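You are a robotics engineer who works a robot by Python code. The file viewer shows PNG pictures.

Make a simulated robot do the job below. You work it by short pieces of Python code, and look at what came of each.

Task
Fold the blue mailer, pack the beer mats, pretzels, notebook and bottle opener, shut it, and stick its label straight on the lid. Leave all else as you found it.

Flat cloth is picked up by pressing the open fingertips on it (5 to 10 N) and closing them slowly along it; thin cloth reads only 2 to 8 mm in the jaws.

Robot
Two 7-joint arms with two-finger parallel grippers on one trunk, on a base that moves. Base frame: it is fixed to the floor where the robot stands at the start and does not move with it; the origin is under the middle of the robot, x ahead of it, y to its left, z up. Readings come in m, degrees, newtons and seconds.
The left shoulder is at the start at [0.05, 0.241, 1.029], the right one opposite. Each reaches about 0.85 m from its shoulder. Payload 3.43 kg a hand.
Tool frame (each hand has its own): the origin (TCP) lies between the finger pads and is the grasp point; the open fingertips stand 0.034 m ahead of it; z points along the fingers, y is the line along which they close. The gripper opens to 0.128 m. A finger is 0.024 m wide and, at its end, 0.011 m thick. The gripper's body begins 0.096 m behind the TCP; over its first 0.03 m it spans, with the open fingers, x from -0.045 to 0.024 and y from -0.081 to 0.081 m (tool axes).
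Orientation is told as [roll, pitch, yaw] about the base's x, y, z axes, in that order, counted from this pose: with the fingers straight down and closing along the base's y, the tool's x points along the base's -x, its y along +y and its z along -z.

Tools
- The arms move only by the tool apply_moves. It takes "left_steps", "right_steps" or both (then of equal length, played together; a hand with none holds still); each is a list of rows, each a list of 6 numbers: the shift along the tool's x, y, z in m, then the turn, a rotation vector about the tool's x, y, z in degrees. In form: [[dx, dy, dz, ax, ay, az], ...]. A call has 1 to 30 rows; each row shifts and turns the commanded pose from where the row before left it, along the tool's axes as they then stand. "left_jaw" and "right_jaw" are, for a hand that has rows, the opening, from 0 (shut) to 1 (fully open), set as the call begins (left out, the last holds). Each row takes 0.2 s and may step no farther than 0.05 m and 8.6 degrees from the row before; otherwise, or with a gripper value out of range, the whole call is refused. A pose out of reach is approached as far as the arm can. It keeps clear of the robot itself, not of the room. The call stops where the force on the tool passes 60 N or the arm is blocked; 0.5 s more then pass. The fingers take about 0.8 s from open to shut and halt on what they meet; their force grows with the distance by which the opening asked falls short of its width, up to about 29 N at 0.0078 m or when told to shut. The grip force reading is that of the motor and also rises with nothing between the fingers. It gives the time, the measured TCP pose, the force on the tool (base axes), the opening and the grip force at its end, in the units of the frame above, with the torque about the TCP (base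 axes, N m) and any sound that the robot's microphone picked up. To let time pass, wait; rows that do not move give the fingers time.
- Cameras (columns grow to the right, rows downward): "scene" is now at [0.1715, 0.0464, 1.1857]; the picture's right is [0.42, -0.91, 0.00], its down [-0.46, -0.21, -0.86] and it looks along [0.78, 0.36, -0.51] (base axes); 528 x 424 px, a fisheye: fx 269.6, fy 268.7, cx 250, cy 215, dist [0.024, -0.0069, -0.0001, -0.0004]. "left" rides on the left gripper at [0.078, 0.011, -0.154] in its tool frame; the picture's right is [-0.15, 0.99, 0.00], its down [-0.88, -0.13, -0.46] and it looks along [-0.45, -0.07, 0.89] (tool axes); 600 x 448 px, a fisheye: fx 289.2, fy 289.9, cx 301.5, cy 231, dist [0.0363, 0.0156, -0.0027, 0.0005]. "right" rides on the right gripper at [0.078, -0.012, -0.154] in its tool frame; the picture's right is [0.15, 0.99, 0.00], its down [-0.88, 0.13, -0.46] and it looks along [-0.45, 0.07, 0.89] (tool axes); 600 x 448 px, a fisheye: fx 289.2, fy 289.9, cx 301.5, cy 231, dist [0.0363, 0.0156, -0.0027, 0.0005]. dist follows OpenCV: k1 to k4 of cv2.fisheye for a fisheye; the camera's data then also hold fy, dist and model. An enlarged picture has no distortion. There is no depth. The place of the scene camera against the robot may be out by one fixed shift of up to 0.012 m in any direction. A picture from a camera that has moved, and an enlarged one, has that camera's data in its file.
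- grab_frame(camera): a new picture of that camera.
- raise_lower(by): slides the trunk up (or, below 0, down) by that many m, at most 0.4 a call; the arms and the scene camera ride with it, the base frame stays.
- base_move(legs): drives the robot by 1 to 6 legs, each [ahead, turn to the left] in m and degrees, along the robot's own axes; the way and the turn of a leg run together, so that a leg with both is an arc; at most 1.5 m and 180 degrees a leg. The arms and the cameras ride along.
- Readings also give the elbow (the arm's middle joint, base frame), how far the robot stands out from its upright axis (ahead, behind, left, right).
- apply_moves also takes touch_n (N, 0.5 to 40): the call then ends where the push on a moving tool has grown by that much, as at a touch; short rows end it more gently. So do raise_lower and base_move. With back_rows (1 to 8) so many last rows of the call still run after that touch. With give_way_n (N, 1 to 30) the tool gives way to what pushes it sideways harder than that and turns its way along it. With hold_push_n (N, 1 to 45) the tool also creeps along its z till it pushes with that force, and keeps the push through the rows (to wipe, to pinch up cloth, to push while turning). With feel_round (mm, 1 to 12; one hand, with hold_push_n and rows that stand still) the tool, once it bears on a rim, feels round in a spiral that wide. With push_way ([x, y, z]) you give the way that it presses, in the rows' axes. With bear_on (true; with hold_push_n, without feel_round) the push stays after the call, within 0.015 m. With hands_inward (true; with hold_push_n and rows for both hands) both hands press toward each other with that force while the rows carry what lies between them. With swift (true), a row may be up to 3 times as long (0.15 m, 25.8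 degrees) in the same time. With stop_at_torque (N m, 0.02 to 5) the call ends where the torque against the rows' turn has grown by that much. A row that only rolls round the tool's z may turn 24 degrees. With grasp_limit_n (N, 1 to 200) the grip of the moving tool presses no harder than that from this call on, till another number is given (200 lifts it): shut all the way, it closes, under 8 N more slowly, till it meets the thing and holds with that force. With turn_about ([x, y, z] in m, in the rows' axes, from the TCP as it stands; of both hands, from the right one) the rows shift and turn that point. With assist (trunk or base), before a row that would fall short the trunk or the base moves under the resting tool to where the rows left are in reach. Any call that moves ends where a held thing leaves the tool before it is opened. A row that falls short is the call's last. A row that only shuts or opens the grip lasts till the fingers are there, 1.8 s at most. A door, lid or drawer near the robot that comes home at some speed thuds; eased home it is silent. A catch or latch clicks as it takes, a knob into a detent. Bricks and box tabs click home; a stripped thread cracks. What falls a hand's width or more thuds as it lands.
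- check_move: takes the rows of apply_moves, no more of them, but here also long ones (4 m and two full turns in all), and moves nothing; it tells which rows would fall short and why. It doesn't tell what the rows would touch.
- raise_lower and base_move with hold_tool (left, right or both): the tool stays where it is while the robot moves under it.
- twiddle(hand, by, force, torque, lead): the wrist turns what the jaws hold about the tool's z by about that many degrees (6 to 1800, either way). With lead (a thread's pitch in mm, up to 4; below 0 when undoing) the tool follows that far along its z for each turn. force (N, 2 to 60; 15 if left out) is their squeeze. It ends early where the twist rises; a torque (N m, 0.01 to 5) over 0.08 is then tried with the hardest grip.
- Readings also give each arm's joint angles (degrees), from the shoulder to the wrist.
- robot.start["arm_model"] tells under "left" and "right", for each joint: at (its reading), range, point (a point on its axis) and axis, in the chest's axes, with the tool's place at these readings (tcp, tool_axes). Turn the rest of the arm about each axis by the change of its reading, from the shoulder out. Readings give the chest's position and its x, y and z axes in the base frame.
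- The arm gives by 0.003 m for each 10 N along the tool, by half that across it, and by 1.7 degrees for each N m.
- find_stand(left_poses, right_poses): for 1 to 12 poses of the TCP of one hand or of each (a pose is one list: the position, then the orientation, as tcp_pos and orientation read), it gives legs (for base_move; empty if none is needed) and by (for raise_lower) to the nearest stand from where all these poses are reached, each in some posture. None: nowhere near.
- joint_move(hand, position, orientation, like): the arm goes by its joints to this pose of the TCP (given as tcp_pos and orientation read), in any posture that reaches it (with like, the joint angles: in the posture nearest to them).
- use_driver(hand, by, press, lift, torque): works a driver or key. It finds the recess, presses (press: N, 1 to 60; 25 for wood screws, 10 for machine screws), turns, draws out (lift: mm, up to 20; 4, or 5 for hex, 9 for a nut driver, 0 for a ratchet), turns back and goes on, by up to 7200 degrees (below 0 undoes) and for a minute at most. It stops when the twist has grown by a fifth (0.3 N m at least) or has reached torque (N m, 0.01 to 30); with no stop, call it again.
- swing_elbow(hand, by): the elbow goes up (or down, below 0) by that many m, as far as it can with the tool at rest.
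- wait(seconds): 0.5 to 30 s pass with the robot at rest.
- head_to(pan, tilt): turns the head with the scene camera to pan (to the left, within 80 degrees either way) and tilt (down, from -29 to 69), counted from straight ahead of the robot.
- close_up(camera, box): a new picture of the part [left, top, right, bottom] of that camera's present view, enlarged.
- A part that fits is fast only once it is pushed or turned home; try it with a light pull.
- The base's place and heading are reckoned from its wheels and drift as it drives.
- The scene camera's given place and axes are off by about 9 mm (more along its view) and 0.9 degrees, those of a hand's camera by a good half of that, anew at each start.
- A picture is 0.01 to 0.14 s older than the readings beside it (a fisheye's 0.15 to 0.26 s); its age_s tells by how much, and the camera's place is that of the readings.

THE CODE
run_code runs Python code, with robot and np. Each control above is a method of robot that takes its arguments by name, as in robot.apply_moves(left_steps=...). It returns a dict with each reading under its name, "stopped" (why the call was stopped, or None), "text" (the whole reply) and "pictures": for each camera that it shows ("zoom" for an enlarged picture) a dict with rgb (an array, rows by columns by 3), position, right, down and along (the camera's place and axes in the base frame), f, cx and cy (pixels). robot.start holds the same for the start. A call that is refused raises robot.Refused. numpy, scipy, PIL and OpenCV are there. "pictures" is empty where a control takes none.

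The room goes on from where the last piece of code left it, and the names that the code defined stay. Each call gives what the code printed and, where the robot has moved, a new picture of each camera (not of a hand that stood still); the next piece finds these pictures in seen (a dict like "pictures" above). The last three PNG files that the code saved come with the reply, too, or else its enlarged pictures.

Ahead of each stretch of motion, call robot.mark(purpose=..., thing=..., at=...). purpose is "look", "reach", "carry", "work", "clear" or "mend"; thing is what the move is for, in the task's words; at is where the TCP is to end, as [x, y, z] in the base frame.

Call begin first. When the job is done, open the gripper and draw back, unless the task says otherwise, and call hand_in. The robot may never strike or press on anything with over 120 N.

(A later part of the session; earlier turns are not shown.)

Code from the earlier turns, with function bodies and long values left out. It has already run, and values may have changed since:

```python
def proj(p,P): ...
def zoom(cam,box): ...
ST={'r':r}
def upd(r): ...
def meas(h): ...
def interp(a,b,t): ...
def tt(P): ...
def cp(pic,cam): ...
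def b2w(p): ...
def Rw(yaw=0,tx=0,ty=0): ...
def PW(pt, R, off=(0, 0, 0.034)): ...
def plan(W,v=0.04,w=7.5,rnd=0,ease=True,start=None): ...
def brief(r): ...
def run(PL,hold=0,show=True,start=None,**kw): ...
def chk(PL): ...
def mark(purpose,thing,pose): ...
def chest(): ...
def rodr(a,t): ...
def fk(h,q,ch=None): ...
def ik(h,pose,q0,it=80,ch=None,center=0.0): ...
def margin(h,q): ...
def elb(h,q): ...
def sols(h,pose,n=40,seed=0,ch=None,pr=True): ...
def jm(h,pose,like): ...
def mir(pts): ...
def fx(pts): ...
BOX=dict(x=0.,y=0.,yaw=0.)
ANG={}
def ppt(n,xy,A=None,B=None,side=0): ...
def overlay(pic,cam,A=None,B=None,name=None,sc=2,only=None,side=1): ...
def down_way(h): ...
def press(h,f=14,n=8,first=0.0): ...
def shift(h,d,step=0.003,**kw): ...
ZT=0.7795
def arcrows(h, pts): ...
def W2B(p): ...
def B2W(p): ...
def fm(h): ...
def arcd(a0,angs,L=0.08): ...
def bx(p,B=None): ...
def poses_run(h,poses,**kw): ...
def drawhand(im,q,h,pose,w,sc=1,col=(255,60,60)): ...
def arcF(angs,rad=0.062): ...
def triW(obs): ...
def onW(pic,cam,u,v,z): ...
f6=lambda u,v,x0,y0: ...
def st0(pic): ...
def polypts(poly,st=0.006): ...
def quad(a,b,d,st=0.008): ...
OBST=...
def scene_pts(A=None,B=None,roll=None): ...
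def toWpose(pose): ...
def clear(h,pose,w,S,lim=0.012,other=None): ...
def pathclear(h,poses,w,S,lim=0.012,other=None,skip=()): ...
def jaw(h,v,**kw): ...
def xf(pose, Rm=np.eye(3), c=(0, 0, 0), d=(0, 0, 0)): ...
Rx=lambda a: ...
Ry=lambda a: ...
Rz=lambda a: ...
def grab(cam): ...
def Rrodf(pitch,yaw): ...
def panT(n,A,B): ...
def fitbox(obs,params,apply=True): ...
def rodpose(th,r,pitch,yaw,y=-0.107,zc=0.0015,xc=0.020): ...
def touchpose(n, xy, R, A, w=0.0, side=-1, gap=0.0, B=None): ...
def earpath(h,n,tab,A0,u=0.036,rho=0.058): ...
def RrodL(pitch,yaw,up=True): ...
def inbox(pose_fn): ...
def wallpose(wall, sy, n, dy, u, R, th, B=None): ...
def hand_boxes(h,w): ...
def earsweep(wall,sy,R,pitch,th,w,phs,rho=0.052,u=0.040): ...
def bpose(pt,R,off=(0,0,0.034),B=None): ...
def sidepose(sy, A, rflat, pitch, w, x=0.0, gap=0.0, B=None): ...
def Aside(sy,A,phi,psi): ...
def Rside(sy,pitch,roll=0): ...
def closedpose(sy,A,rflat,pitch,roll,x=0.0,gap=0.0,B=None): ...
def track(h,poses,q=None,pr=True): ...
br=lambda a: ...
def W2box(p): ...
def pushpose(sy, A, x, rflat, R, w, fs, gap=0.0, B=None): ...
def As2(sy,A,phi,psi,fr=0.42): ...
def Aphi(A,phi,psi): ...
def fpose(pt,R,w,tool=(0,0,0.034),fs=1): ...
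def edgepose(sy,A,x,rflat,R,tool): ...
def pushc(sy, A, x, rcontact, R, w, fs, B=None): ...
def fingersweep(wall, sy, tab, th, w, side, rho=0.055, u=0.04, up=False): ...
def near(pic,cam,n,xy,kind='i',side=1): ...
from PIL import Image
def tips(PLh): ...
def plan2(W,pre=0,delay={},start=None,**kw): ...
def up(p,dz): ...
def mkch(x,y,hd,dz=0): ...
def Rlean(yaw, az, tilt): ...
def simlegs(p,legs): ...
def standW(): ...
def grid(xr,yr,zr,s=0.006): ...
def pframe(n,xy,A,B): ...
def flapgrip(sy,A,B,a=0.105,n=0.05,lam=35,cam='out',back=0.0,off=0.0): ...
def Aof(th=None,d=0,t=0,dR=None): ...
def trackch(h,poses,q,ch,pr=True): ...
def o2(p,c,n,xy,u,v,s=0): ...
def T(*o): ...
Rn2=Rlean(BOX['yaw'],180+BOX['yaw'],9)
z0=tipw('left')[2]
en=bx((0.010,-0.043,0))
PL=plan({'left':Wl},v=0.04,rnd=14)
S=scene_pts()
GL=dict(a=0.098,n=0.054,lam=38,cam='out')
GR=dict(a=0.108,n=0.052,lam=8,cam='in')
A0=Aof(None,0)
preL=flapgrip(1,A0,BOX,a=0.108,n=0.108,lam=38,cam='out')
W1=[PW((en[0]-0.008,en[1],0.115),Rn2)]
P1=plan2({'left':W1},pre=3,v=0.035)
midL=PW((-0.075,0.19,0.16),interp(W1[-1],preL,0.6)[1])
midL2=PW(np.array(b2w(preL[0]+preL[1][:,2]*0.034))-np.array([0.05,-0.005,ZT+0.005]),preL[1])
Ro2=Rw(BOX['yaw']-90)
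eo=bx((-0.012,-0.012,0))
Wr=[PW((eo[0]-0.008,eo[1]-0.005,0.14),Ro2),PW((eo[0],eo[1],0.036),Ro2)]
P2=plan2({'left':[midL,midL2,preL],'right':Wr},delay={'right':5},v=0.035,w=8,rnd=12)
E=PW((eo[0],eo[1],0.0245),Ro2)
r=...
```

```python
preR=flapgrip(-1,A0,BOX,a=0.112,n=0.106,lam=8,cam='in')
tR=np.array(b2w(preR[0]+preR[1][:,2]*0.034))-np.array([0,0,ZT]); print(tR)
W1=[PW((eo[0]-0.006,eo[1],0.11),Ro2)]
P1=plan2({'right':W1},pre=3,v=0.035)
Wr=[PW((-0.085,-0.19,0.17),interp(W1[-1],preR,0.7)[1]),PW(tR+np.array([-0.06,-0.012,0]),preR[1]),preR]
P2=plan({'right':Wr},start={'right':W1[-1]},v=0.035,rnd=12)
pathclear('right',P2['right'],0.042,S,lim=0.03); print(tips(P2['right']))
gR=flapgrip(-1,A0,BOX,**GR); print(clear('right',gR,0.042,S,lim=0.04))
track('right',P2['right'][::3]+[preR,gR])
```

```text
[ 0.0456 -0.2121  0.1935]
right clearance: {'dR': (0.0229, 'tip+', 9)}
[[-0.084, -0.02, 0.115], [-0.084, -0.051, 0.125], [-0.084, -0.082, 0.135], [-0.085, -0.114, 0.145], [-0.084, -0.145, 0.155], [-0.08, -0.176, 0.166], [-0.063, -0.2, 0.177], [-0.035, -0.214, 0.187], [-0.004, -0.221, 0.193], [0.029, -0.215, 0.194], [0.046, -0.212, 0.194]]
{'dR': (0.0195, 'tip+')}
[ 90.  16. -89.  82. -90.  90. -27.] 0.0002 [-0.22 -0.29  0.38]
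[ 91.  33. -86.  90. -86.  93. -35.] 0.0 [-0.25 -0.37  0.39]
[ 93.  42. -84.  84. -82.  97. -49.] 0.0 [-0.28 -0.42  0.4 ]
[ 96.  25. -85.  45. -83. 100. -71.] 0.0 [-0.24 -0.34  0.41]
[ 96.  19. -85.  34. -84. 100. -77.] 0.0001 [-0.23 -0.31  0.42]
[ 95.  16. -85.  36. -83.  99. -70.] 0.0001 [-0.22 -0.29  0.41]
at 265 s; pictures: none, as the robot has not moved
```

```python
mark('clear','bottle opener',W1[-1])
r=run(P1,right_jaw=0.33)
P2=plan({'right':Wr},v=0.035,rnd=12)
mark('reach','blue mailer: right dust flap',preR)
r=run(P2)
V1=zoom('scene',[130,65,390,285]); V2=zoom('left',[150,100,400,330]); V3=zoom('right',[170,60,440,330])
Image.fromarray(br(V1['rgb'])).resize((1056,1056)).save('a.png'); Image.fromarray(br(V2['rgb'])).resize((1200,1200)).save('b.png'); Image.fromarray(br(V3['rgb'])).resize((1200,1200)).save('c.png')
```

```text
t=266.7 stopped=None
 left tip [0.0179 0.2436 0.1848] z-axis [-0.01 -0.62 -0.78] F [ 0.2 -0.  -0.9] w 0.0404 grip 0.0 q [78.9, 33.9, -56.8, 45.2, 102.7, -97.2, -73.8]
 right tip [-0.0821 -0.0037  0.109 ] z-axis [ 0. -0. -1.] F [0.2 0.4 0. ] w 0.0418 grip 0.0 q [89.2, 12.9, -89.8, 78.9, -90.8, 89.9, -26.6]
  | right joints allow a turn about the tool's z of: [200.0, -140.0]
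t=269.3 stopped=None
 left tip [0.018  0.2439 0.1847] z-axis [-0.01 -0.62 -0.78] F [0.  0.4 0. ] w 0.0404 grip 0.1 q [78.9, 33.9, -56.8, 45.2, 102.6, -97.1, -73.8]
 right tip [ 0.0472 -0.2142  0.1925] z-axis [-0.08  0.14 -0.99] F [-0.4  1.  -0.2] w 0.0418 grip 0.1 q [95.7, 17.7, -83.8, 29.2, -85.1, 101.5, -79.2]
  | right joints allow a turn about the tool's z of: [250.0, -90.0]
at 269 s; pictures: scene, right, a.png, b.png, c.png
```

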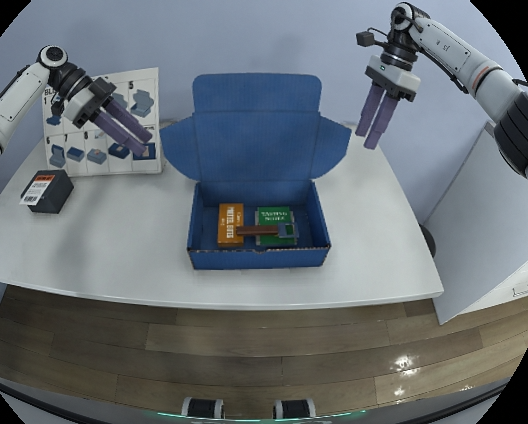

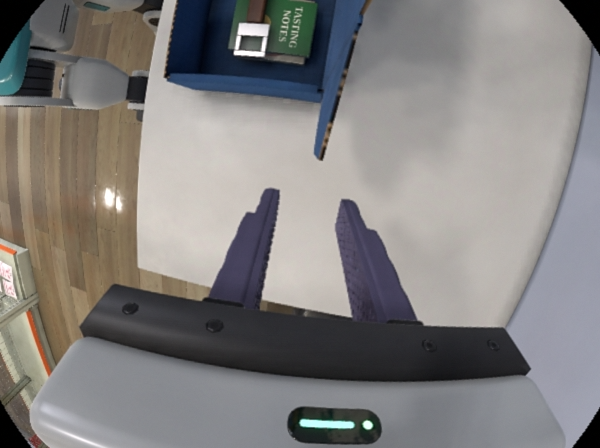

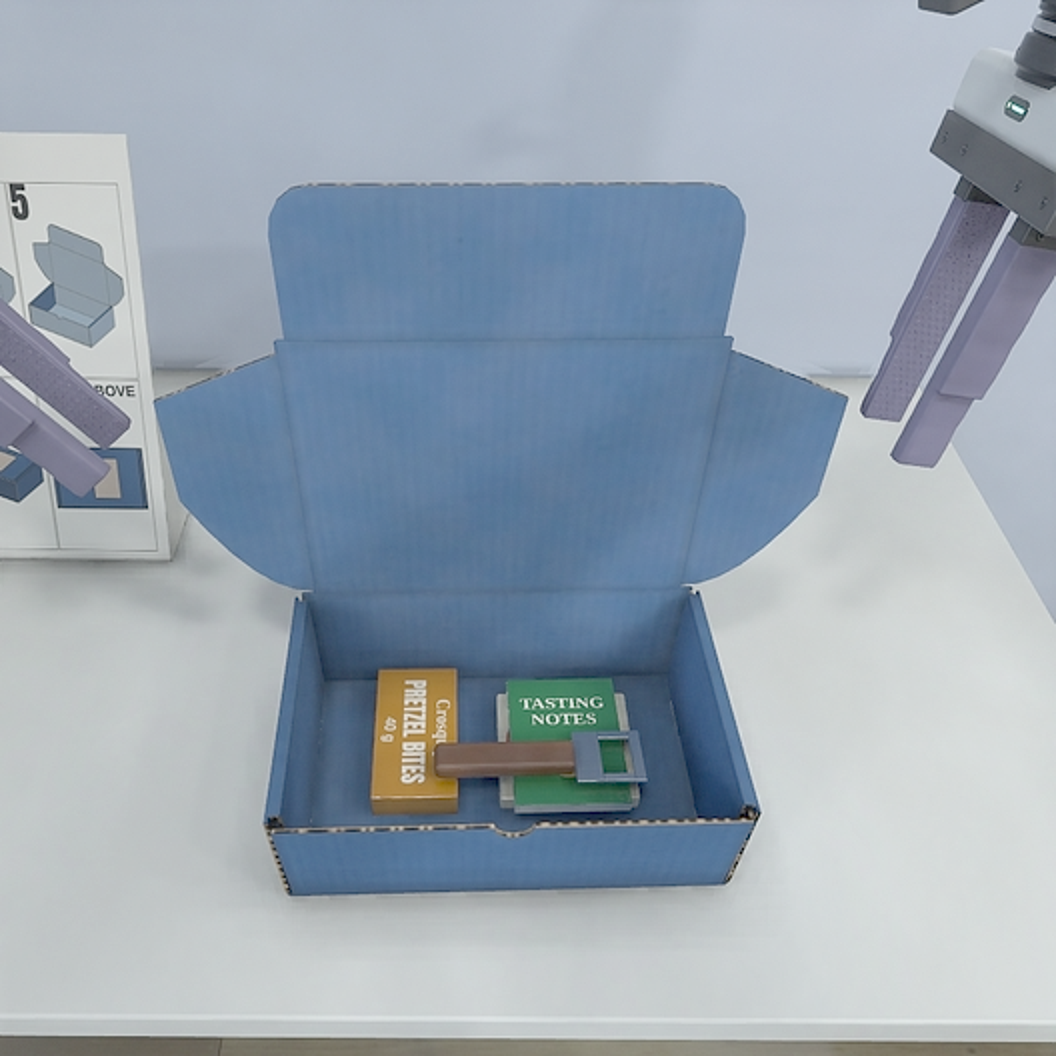

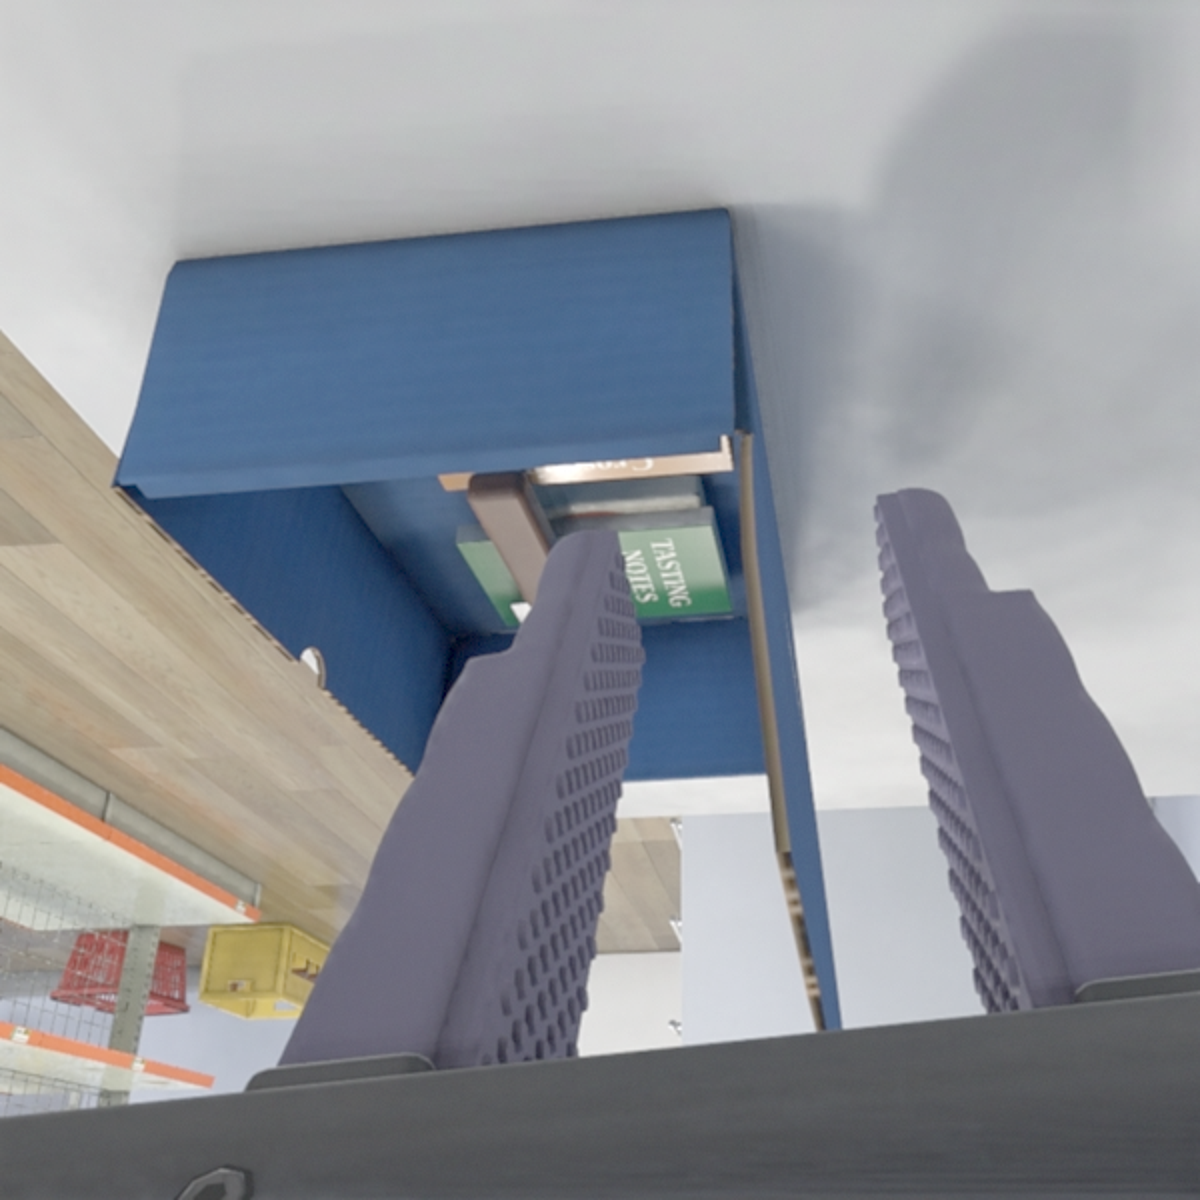

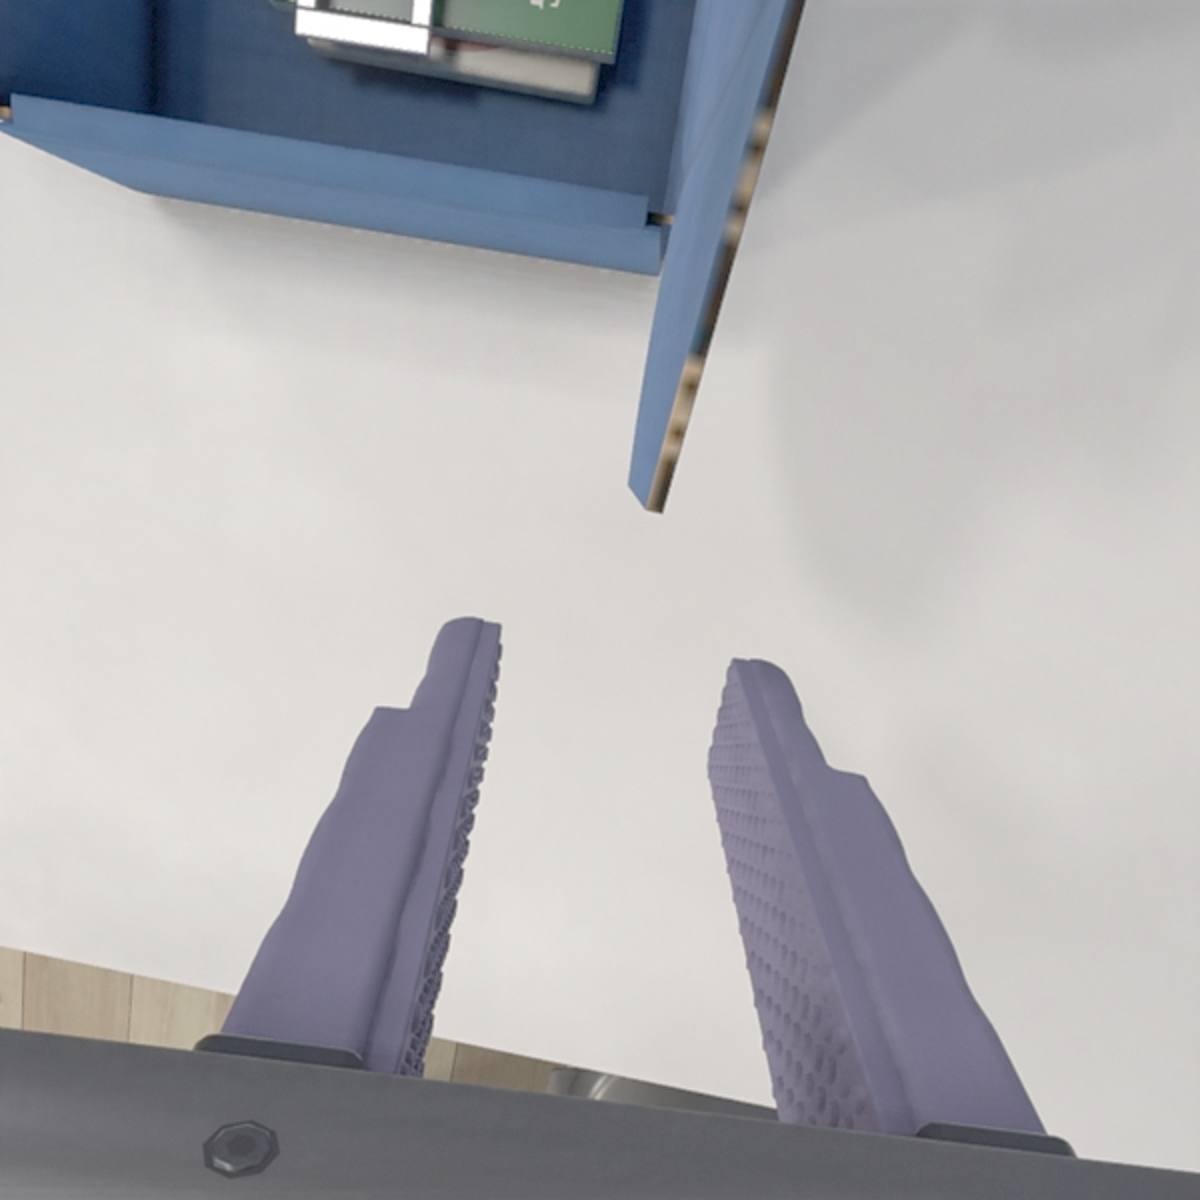

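```python
obs=[o2(V1,'scene','dL',(0.304,0.1935),155,401,1),o2(V1,'scene','dR',(0.304,-0.1935),847,398,1),
o2(V1,'scene','F',(-0.1662,0.1305),272,830),o2(V1,'scene','F',(-0.1662,-0.1305),757,820),
o2(V3,'right','dR',(0.304,-0.1935),655,511),o2(V3,'right','dR',(0.2414,-0.1935),629,485,1),o2(V3,'right','oR',(0.0875,-0.1325),660,274,-1),
o2(V2,'left','dL',(0.304,0.1935),786,852),o2(V2,'left','oL',(0.0875,0.1325),727,209,-1),o2(V2,'left','oL',(-0.0875,0.1325),176,262,-1),o2(V2,'left','oL',(0.0875,0.213),735,436,-1),o2(V2,'left','oL',(-0.0875,0.213),117,484,-1)]
fitbox(obs,['x','y','yaw','F','B'])
overlay(V1,'scene',name='a.png',only=['lid','dL','dR','tuck','F','tL','tR']); overlay(V2,'left',name='b.png',only=['lid','dL','dR','oL','tL','B'],side=0); overlay(V3,'right',name='c.png',only=['lid','dR','oR','tR','B'],side=0)
```

```text
{'x': -0.068, 'y': 0.0077, 'yaw': 4.1693, 'F': 86.4077, 'B': 85.9575} res [-1.2  1.9 -1.2 -2.1  1.4  1.7  0.5 -1.7  0.9  0.6 -0.1 -0.5 -9.  -2.3 -1.3 -1.2  2.  -1.1  0.7  2.2  0.  -3.6  5.6 -0.7]
at 269 s; pictures: a.png, b.png, c.png
```

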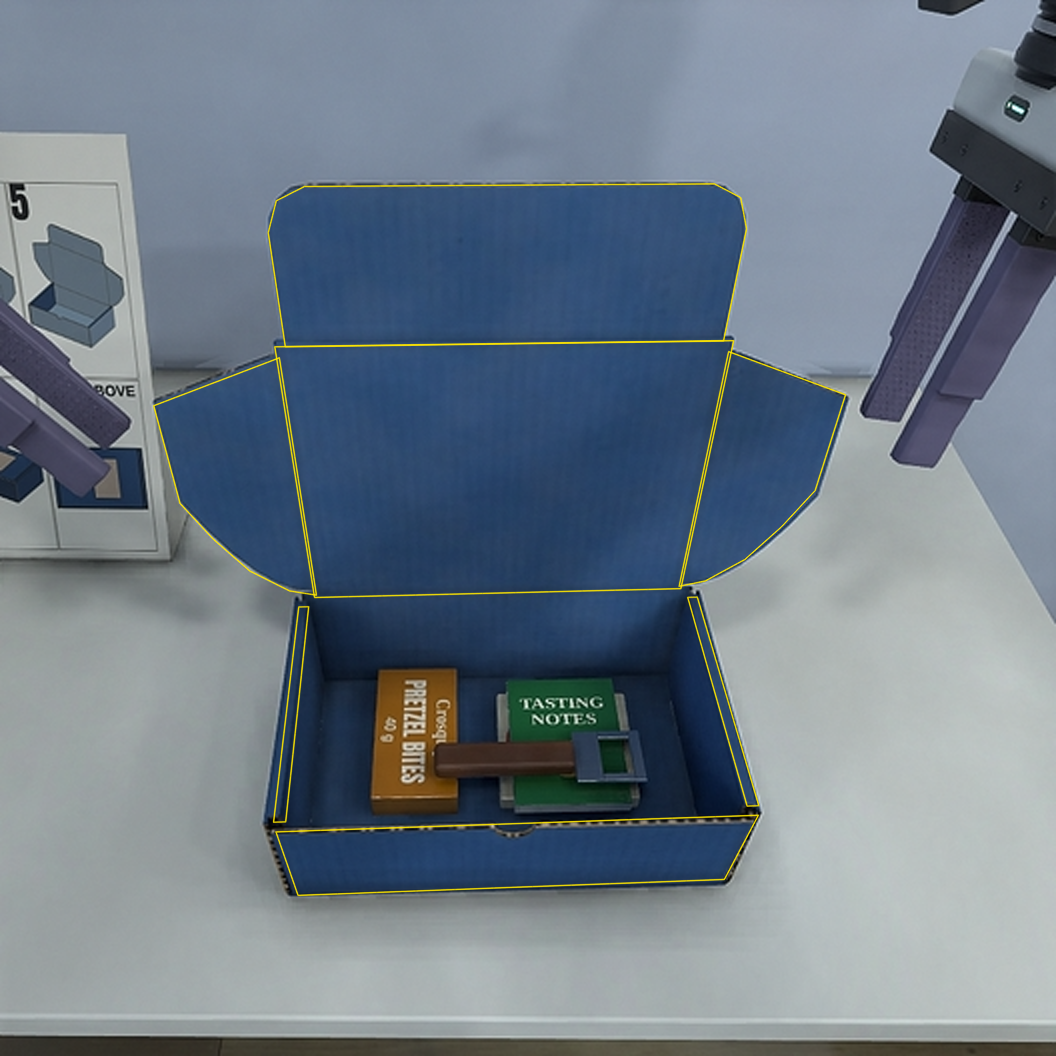

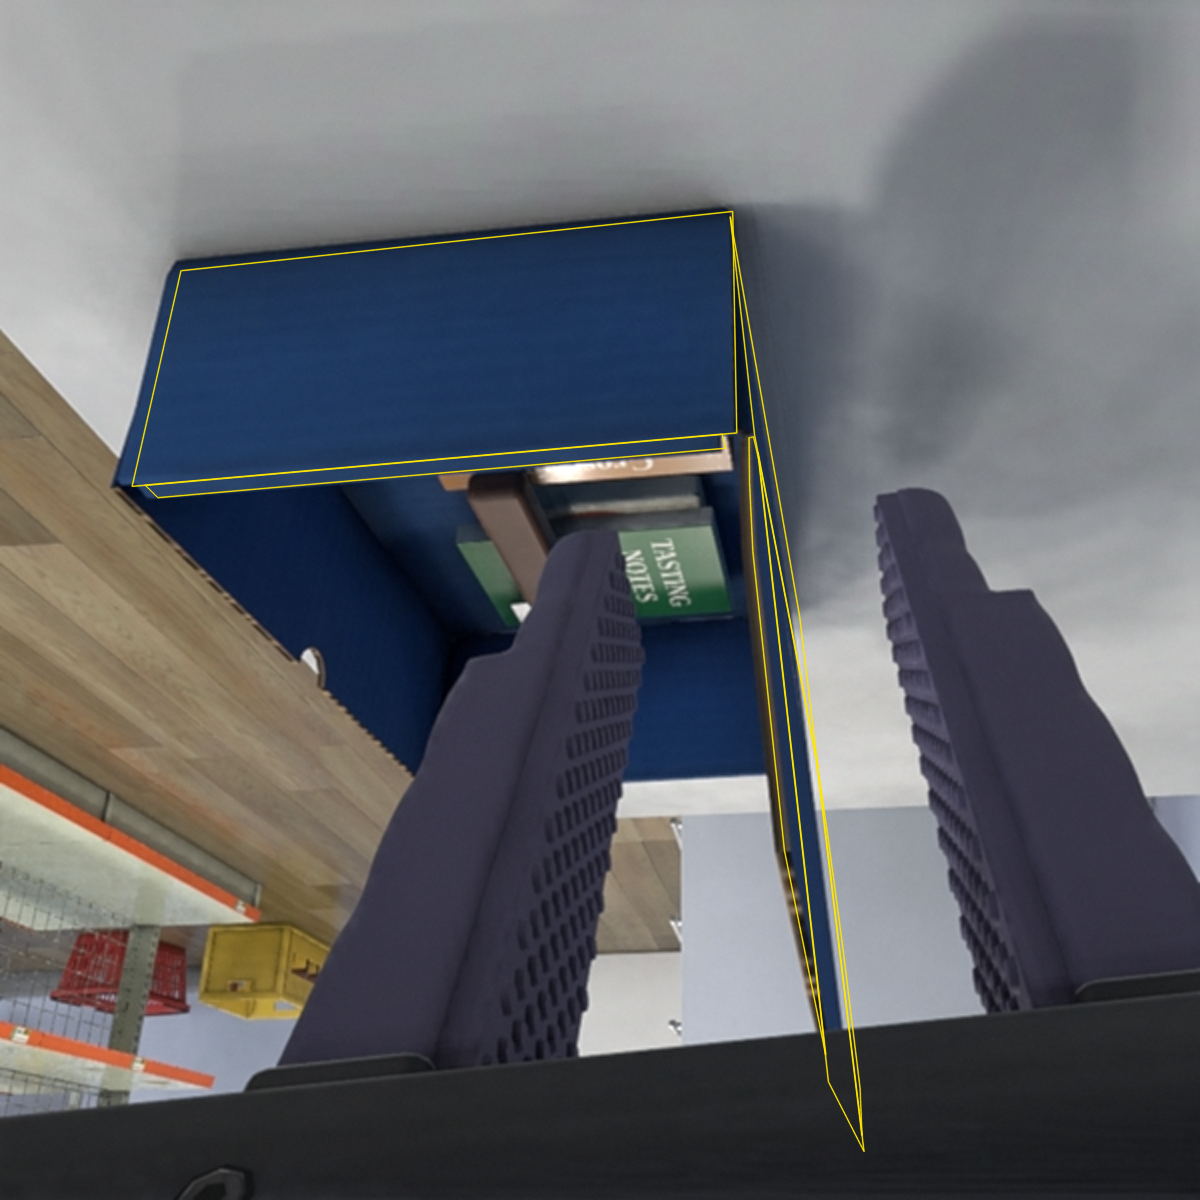

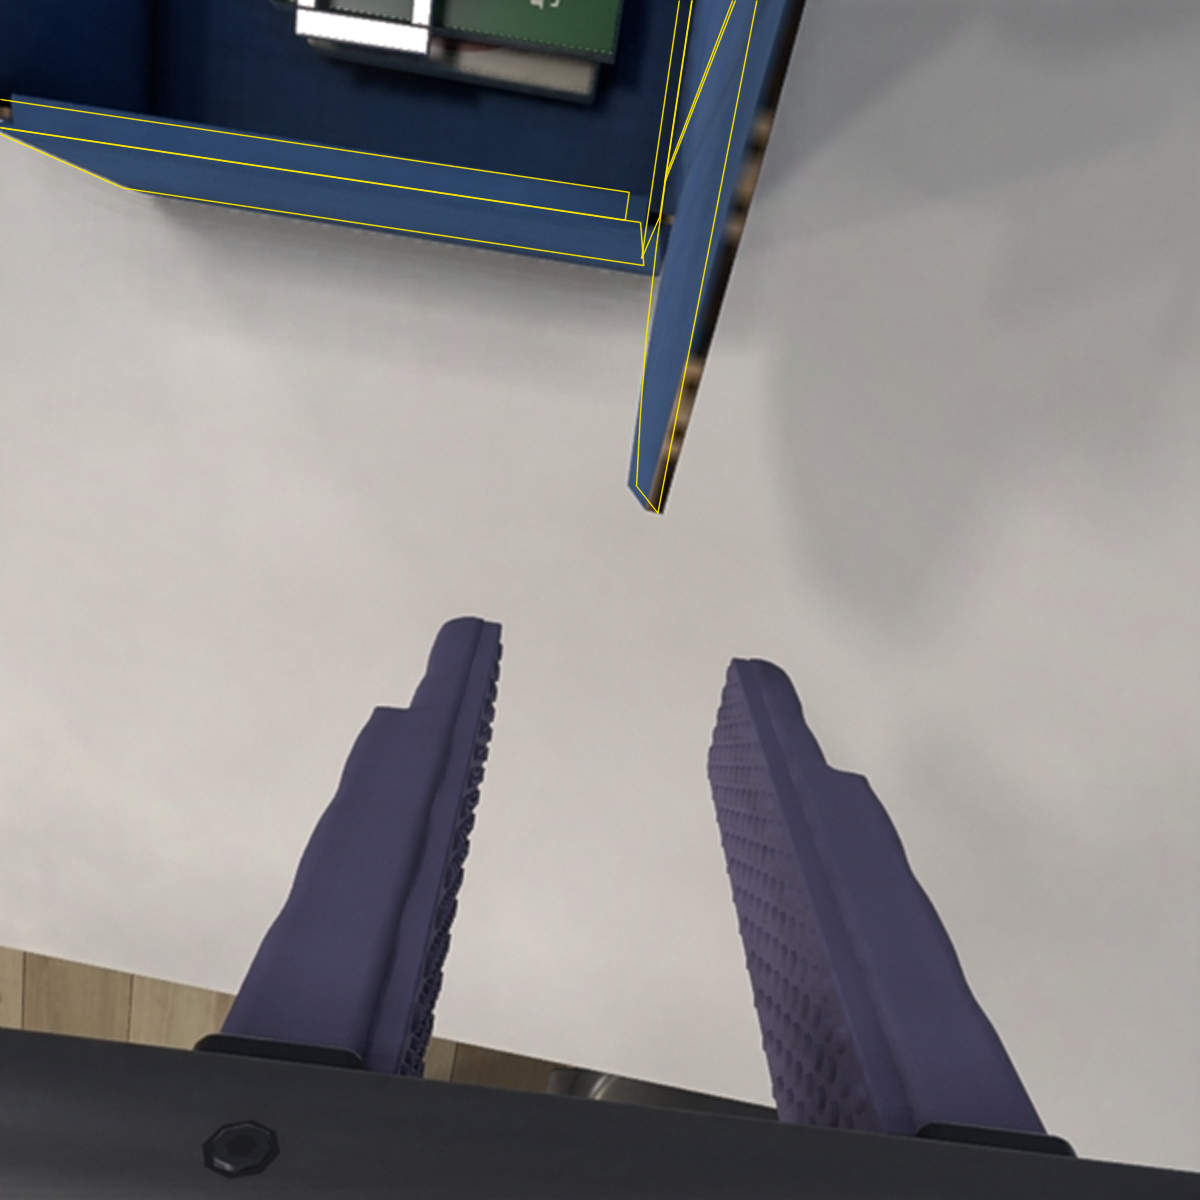

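```python
obs2=obs+[o2(V3,'right','tR',(0.0835,-0.2195),646,197,-1),o2(V3,'right','tR',(-0.0835,-0.2195),12,95,-1),o2(V3,'right','dR',(0.33,-0.121),796,0)][:2]
ANG['dL']=0;ANG['dR']=0
fitbox(obs2,['x','y','yaw','F','B','dL','dR'])
overlay(V2,'left',name='b.png',only=['lid','dL','dR','oL','tL','B'],side=0); overlay(V3,'right',name='c.png',only=['lid','dR','oR','tR','B'],side=0)
for h,V,uv in (('right',V3,[(499,623),(735,658)]),('left',V2,[(618,532),(877,494)])):
    w=ST['r'][h+'_gripper_width']; m=meas(h)
    print(h,[ (proj(cp(V,h),m[0]+m[1]@np.array([0.012,s*w/2,0.034]))*2).round() for s in (-1,1)],uv)
```

```text
{'x': -0.0661, 'y': 0.0073, 'yaw': 4.8142, 'F': 85.2199, 'B': 86.8824, 'dL': -3.5127, 'dR': 0.8843} res [-1.5  1.6 -1.5 -2.   2.8  2.7  1.5 -3.  -0.7 -1.5  1.  -1.6 -3.9 -2.3  0.2 -1.8  2.5 -1.7  2.5  3.9  0.5 -4.1  7.7  0.7 -2.6 -3.4 -5.7  4.5]
right [array([509., 615.]), array([730., 648.])] [(499, 623), (735, 658)]
left [array([629., 527.]), array([880., 494.])] [(618, 532), (877, 494)]
at 269 s; pictures: b.png, c.png
```

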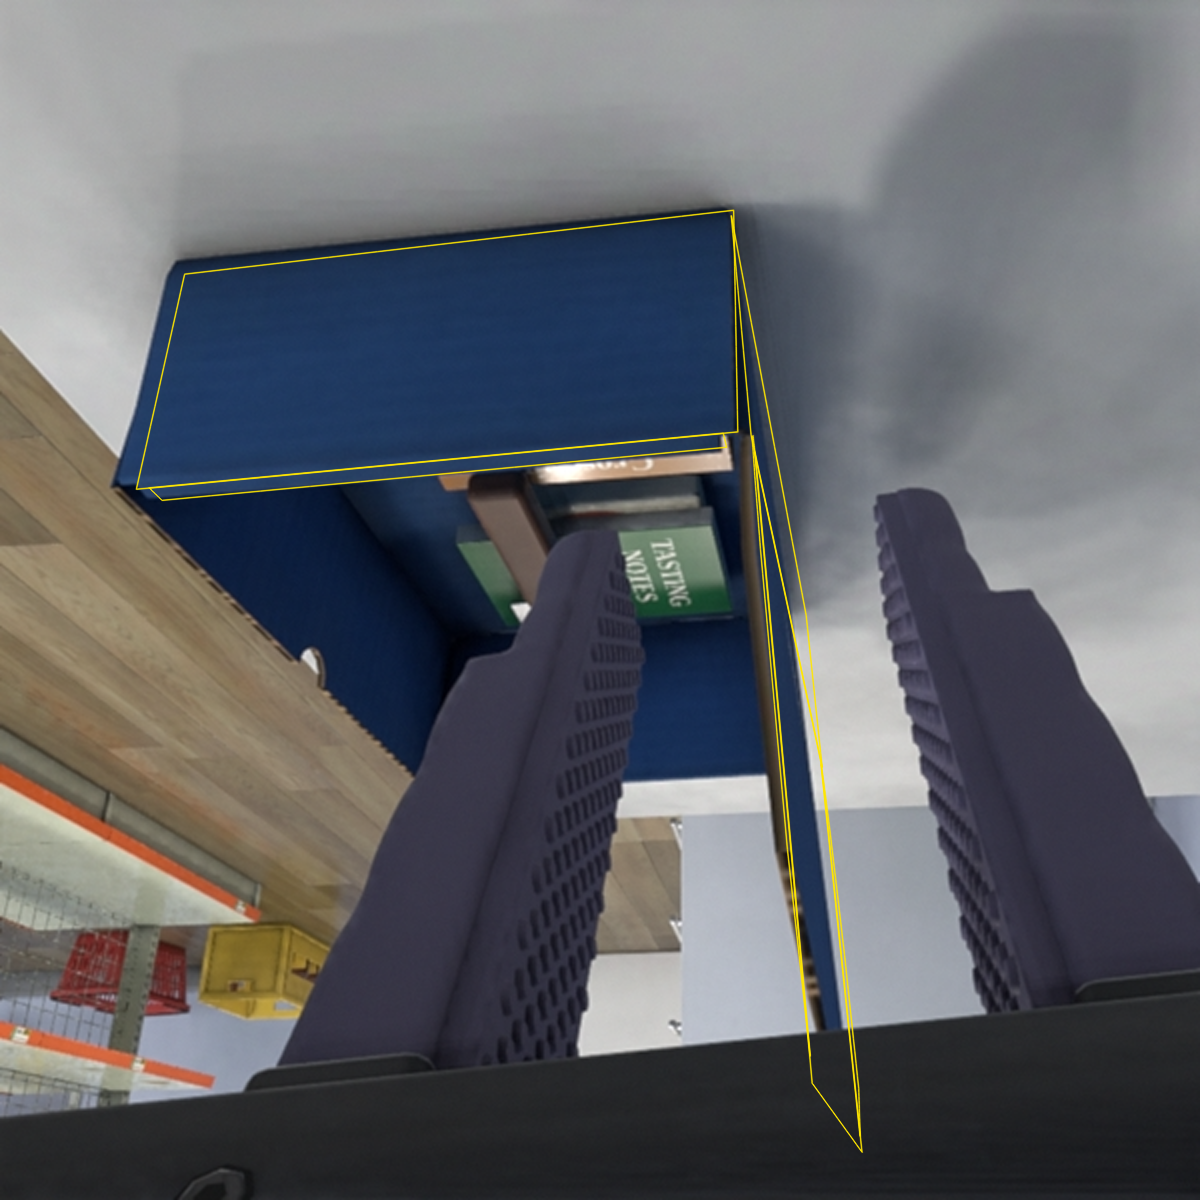

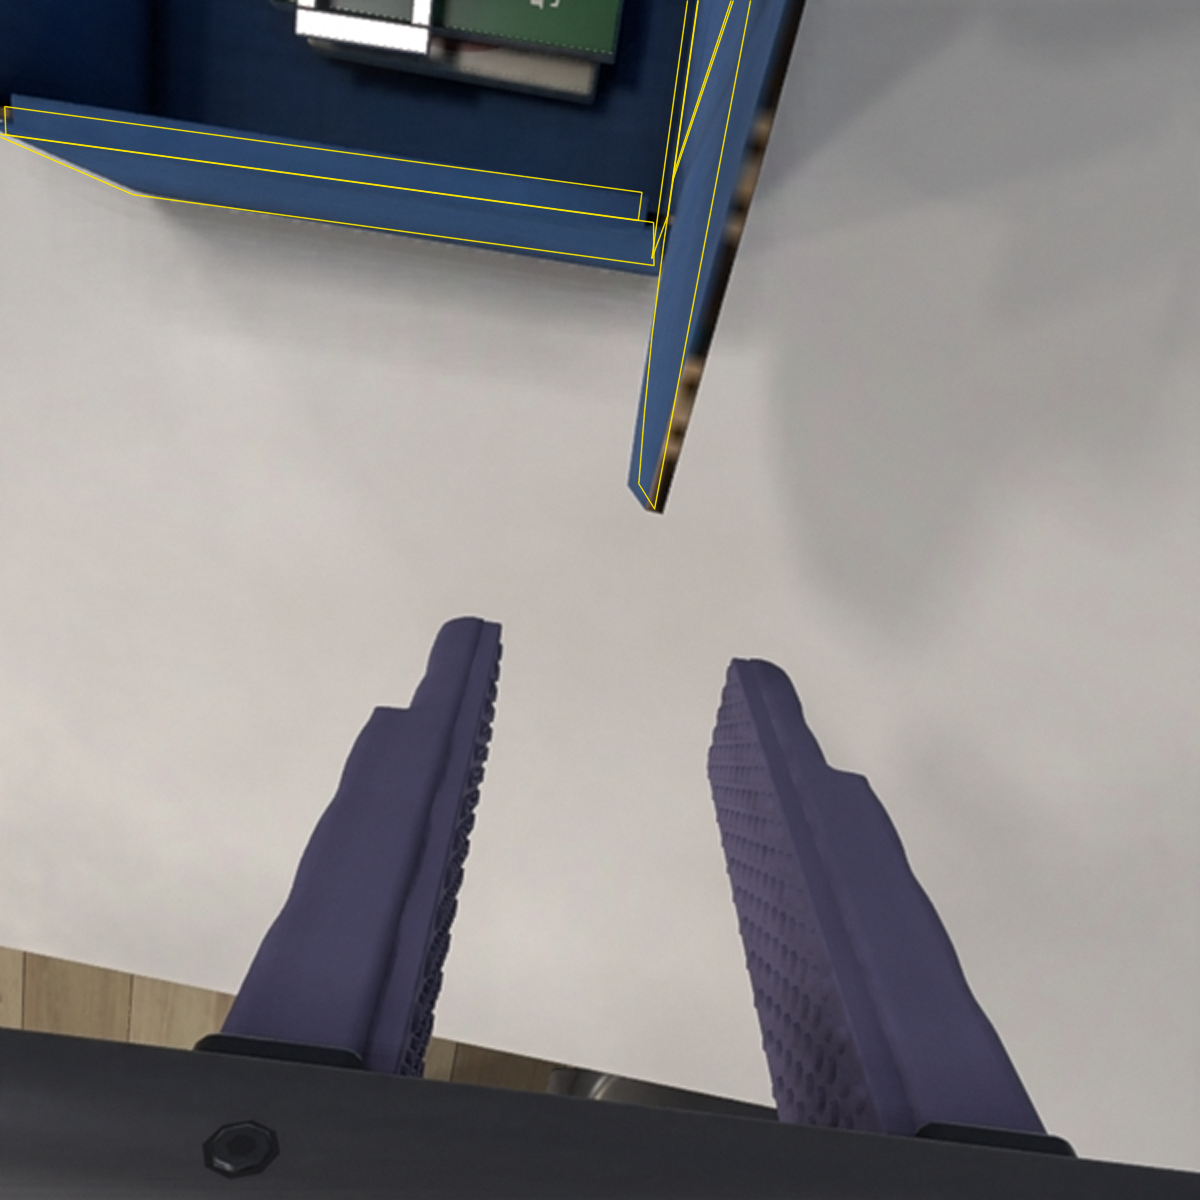

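```python
BOX.update(x=-0.0672,y=0.0075,yaw=4.4); ANG.update(B=85.8,dL=0,dR=0,F=85.5)
A0=Aof(None,0)
gL=flapgrip(1,A0,BOX,**GL); gR=flapgrip(-1,A0,BOX,**GR)
PL=plan2({'left':[gL],'right':[gR]},v=0.018)
mark('reach','blue mailer: dust flaps',gL)
r=run(PL,left_jaw=0.2,right_jaw=0.2)
for h,g in (('left',gL),('right',gR)):
    m=meas(h); print(h,g[1].T@(m[0]-g[0]))
```

```text
t=270.7 stopped=None
 left tip [0.0176 0.1882 0.1799] z-axis [-0.01 -0.62 -0.79] F [-0.5  0.5  0.3] w 0.0254 grip 0.2 q [76.5, 31.7, -56.3, 53.2, 101.4, -92.7, -64.8]
 right tip [ 0.0439 -0.1549  0.1872] z-axis [-0.07  0.13 -0.99] F [ 1.  -0.1 -0.6] w 0.0262 grip 0.3 q [95.0, 13.9, -83.7, 33.6, -85.1, 99.6, -71.8]
  | left joints allow a turn about the tool's z of: [100.0, -240.0]
  | right joints allow a turn about the tool's z of: [240.0, -100.0]
left [-0.0012 -0.0012  0.0006]
right [ 0.0025 -0.0021  0.0028]
at 271 s; pictures: scene, right, left
```

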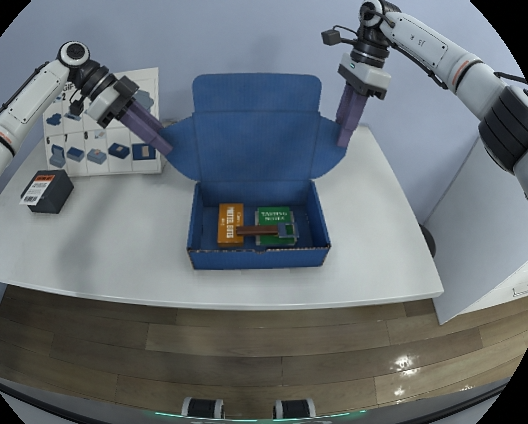

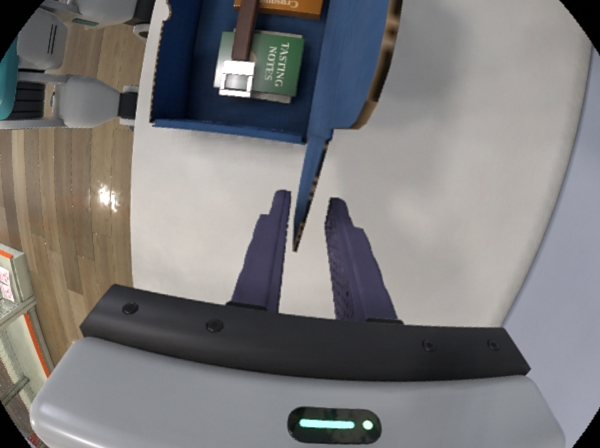

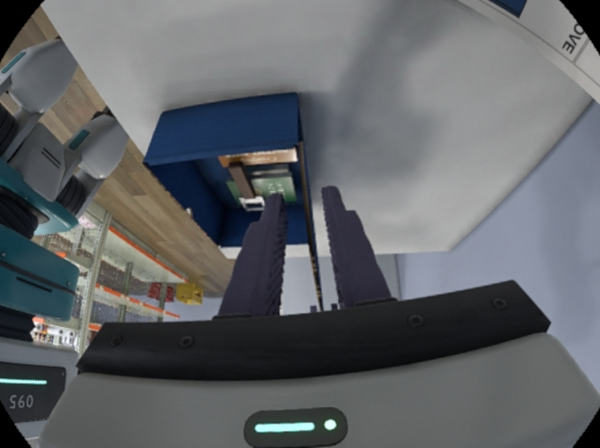

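```python
V4=zoom('right',[230,60,420,280]); V5=zoom('left',[220,120,400,330])
overlay(V4,'right',name='a.png',only=['lid','dR','tR','tuck'],side=0); overlay(V5,'left',name='b.png',only=['lid','dL','oL'],side=0)
```

```text
at 271 s; pictures: a.png, b.png
```

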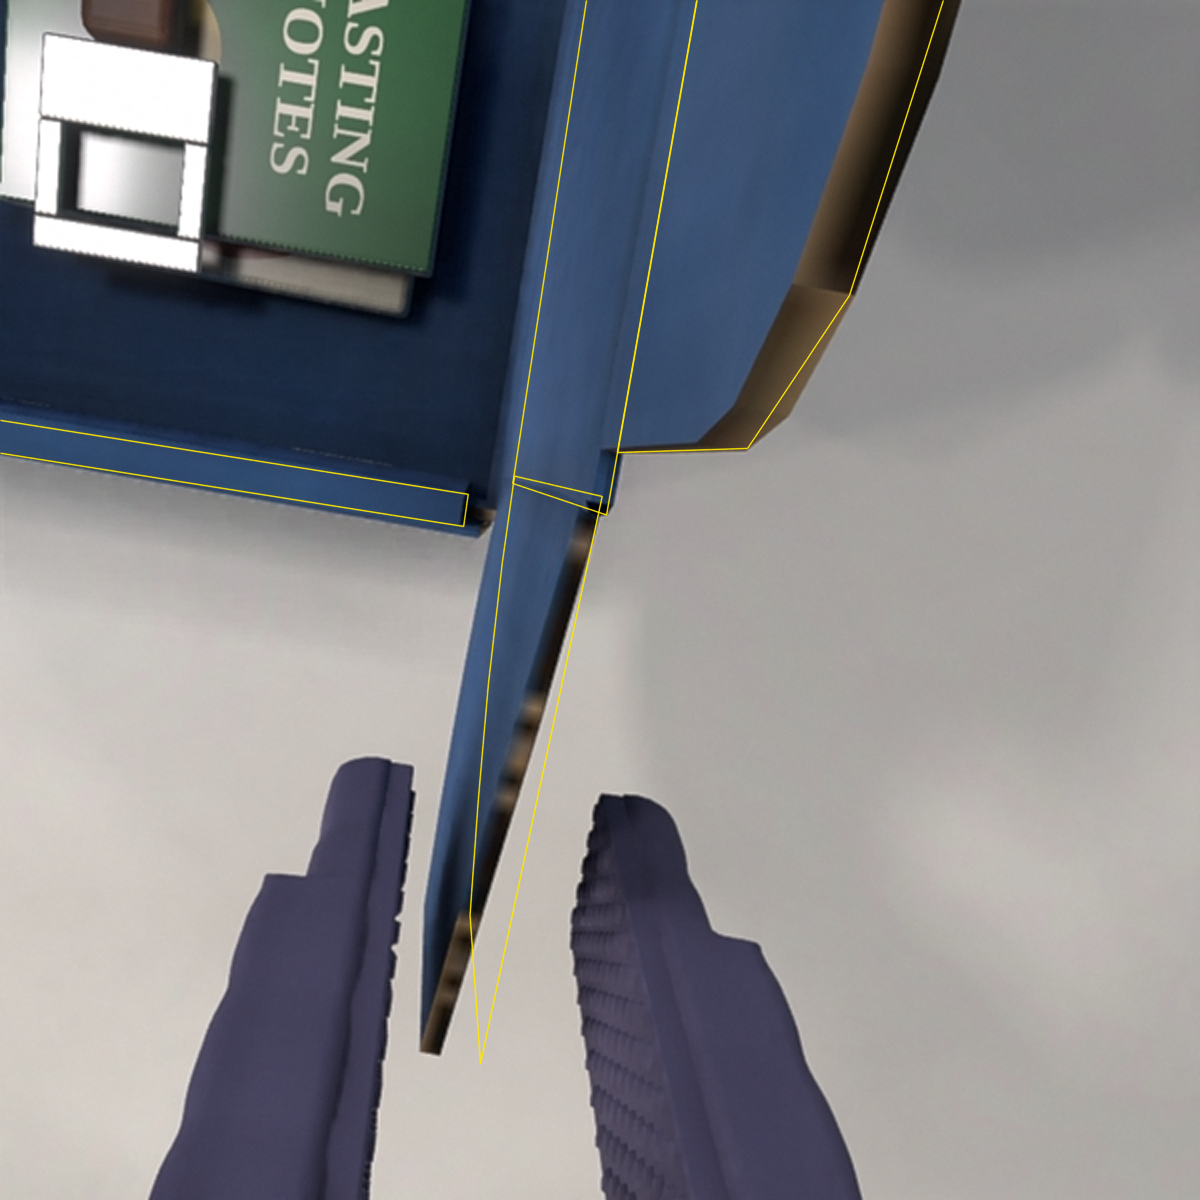

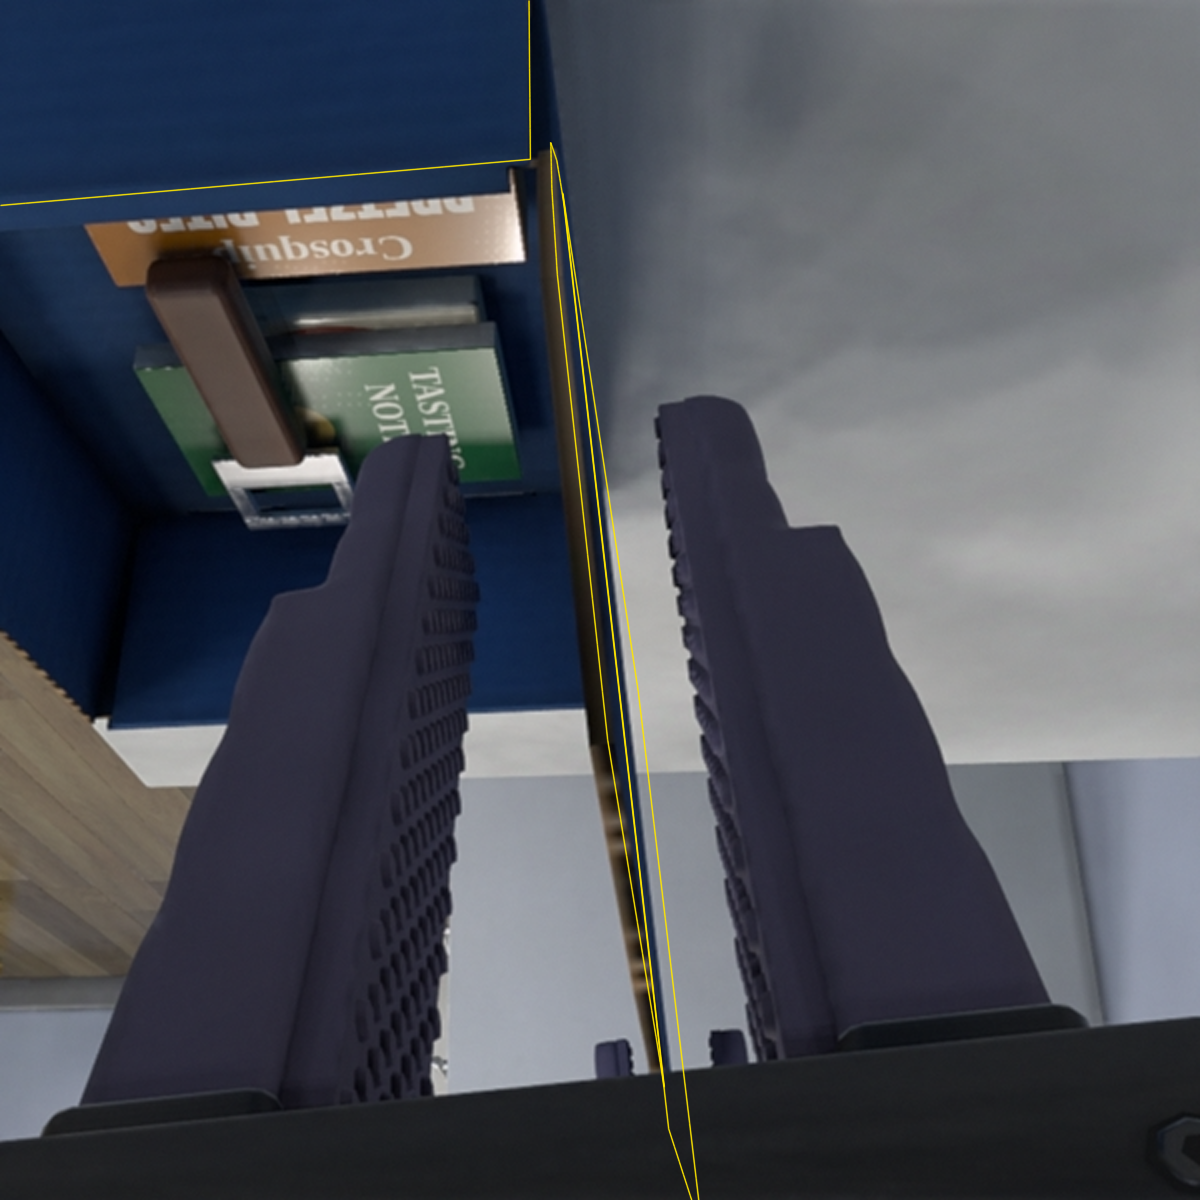

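```python
mark('reach','blue mailer: dust flaps',gL)
r=robot.apply_moves(left_steps=[[0]*6]*3,right_steps=[[0]*6]*3,left_jaw=0,right_jaw=0); upd(r); brief(r)
print(r['left_moment'],r['right_moment'])
for h,g in (('left',gL),('right',gR)):
    m=meas(h); from scipy.spatial.transform import Rotation as Rot
    print(h,g[1].T@(m[0]-g[0]),np.degrees(Rot.from_matrix(g[1].T@m[1]).as_rotvec()))
V4=zoom('right',[230,60,420,280]); V5=zoom('left',[220,120,400,330]); V6=zoom('scene',[130,65,390,285])
overlay(V4,'right',name='a.png',only=['lid','dR','tR','tuck'],side=0); overlay(V5,'left',name='b.png',only=['lid','dL','oL'],side=0); overlay(V6,'scene',name='c.png',only=['lid','dL','dR','F'])
```

```text
t=271.9 stopped=None
 left tip [0.0171 0.1887 0.1796] z-axis [-0.01 -0.62 -0.79] F [0.5 0.2 0.1] w 0.0023 grip 29.4 q [76.4, 32.0, -56.2, 53.4, 101.4, -92.6, -64.9]
 right tip [ 0.0432 -0.1569  0.1879] z-axis [-0.08  0.13 -0.99] F [0.1 0.  0.1] w 0.0024 grip 29.1 q [95.1, 13.7, -83.7, 33.1, -85.1, 99.9, -72.0]
  | left joints allow a turn about the tool's z of: [100.0, -240.0]
  | right joints allow a turn about the tool's z of: [240.0, -100.0]
[-0.04, -0.08, 0.03] [0.06, 0.15, -0.03]
left [-0.0006 -0.0017  0.0005] [-0.166  -0.0133  0.0762]
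right [ 0.0006 -0.0029  0.0018] [-0.1858 -0.3536  0.3536]
at 272 s; pictures: scene, right, left, a.png, b.png, c.png
```

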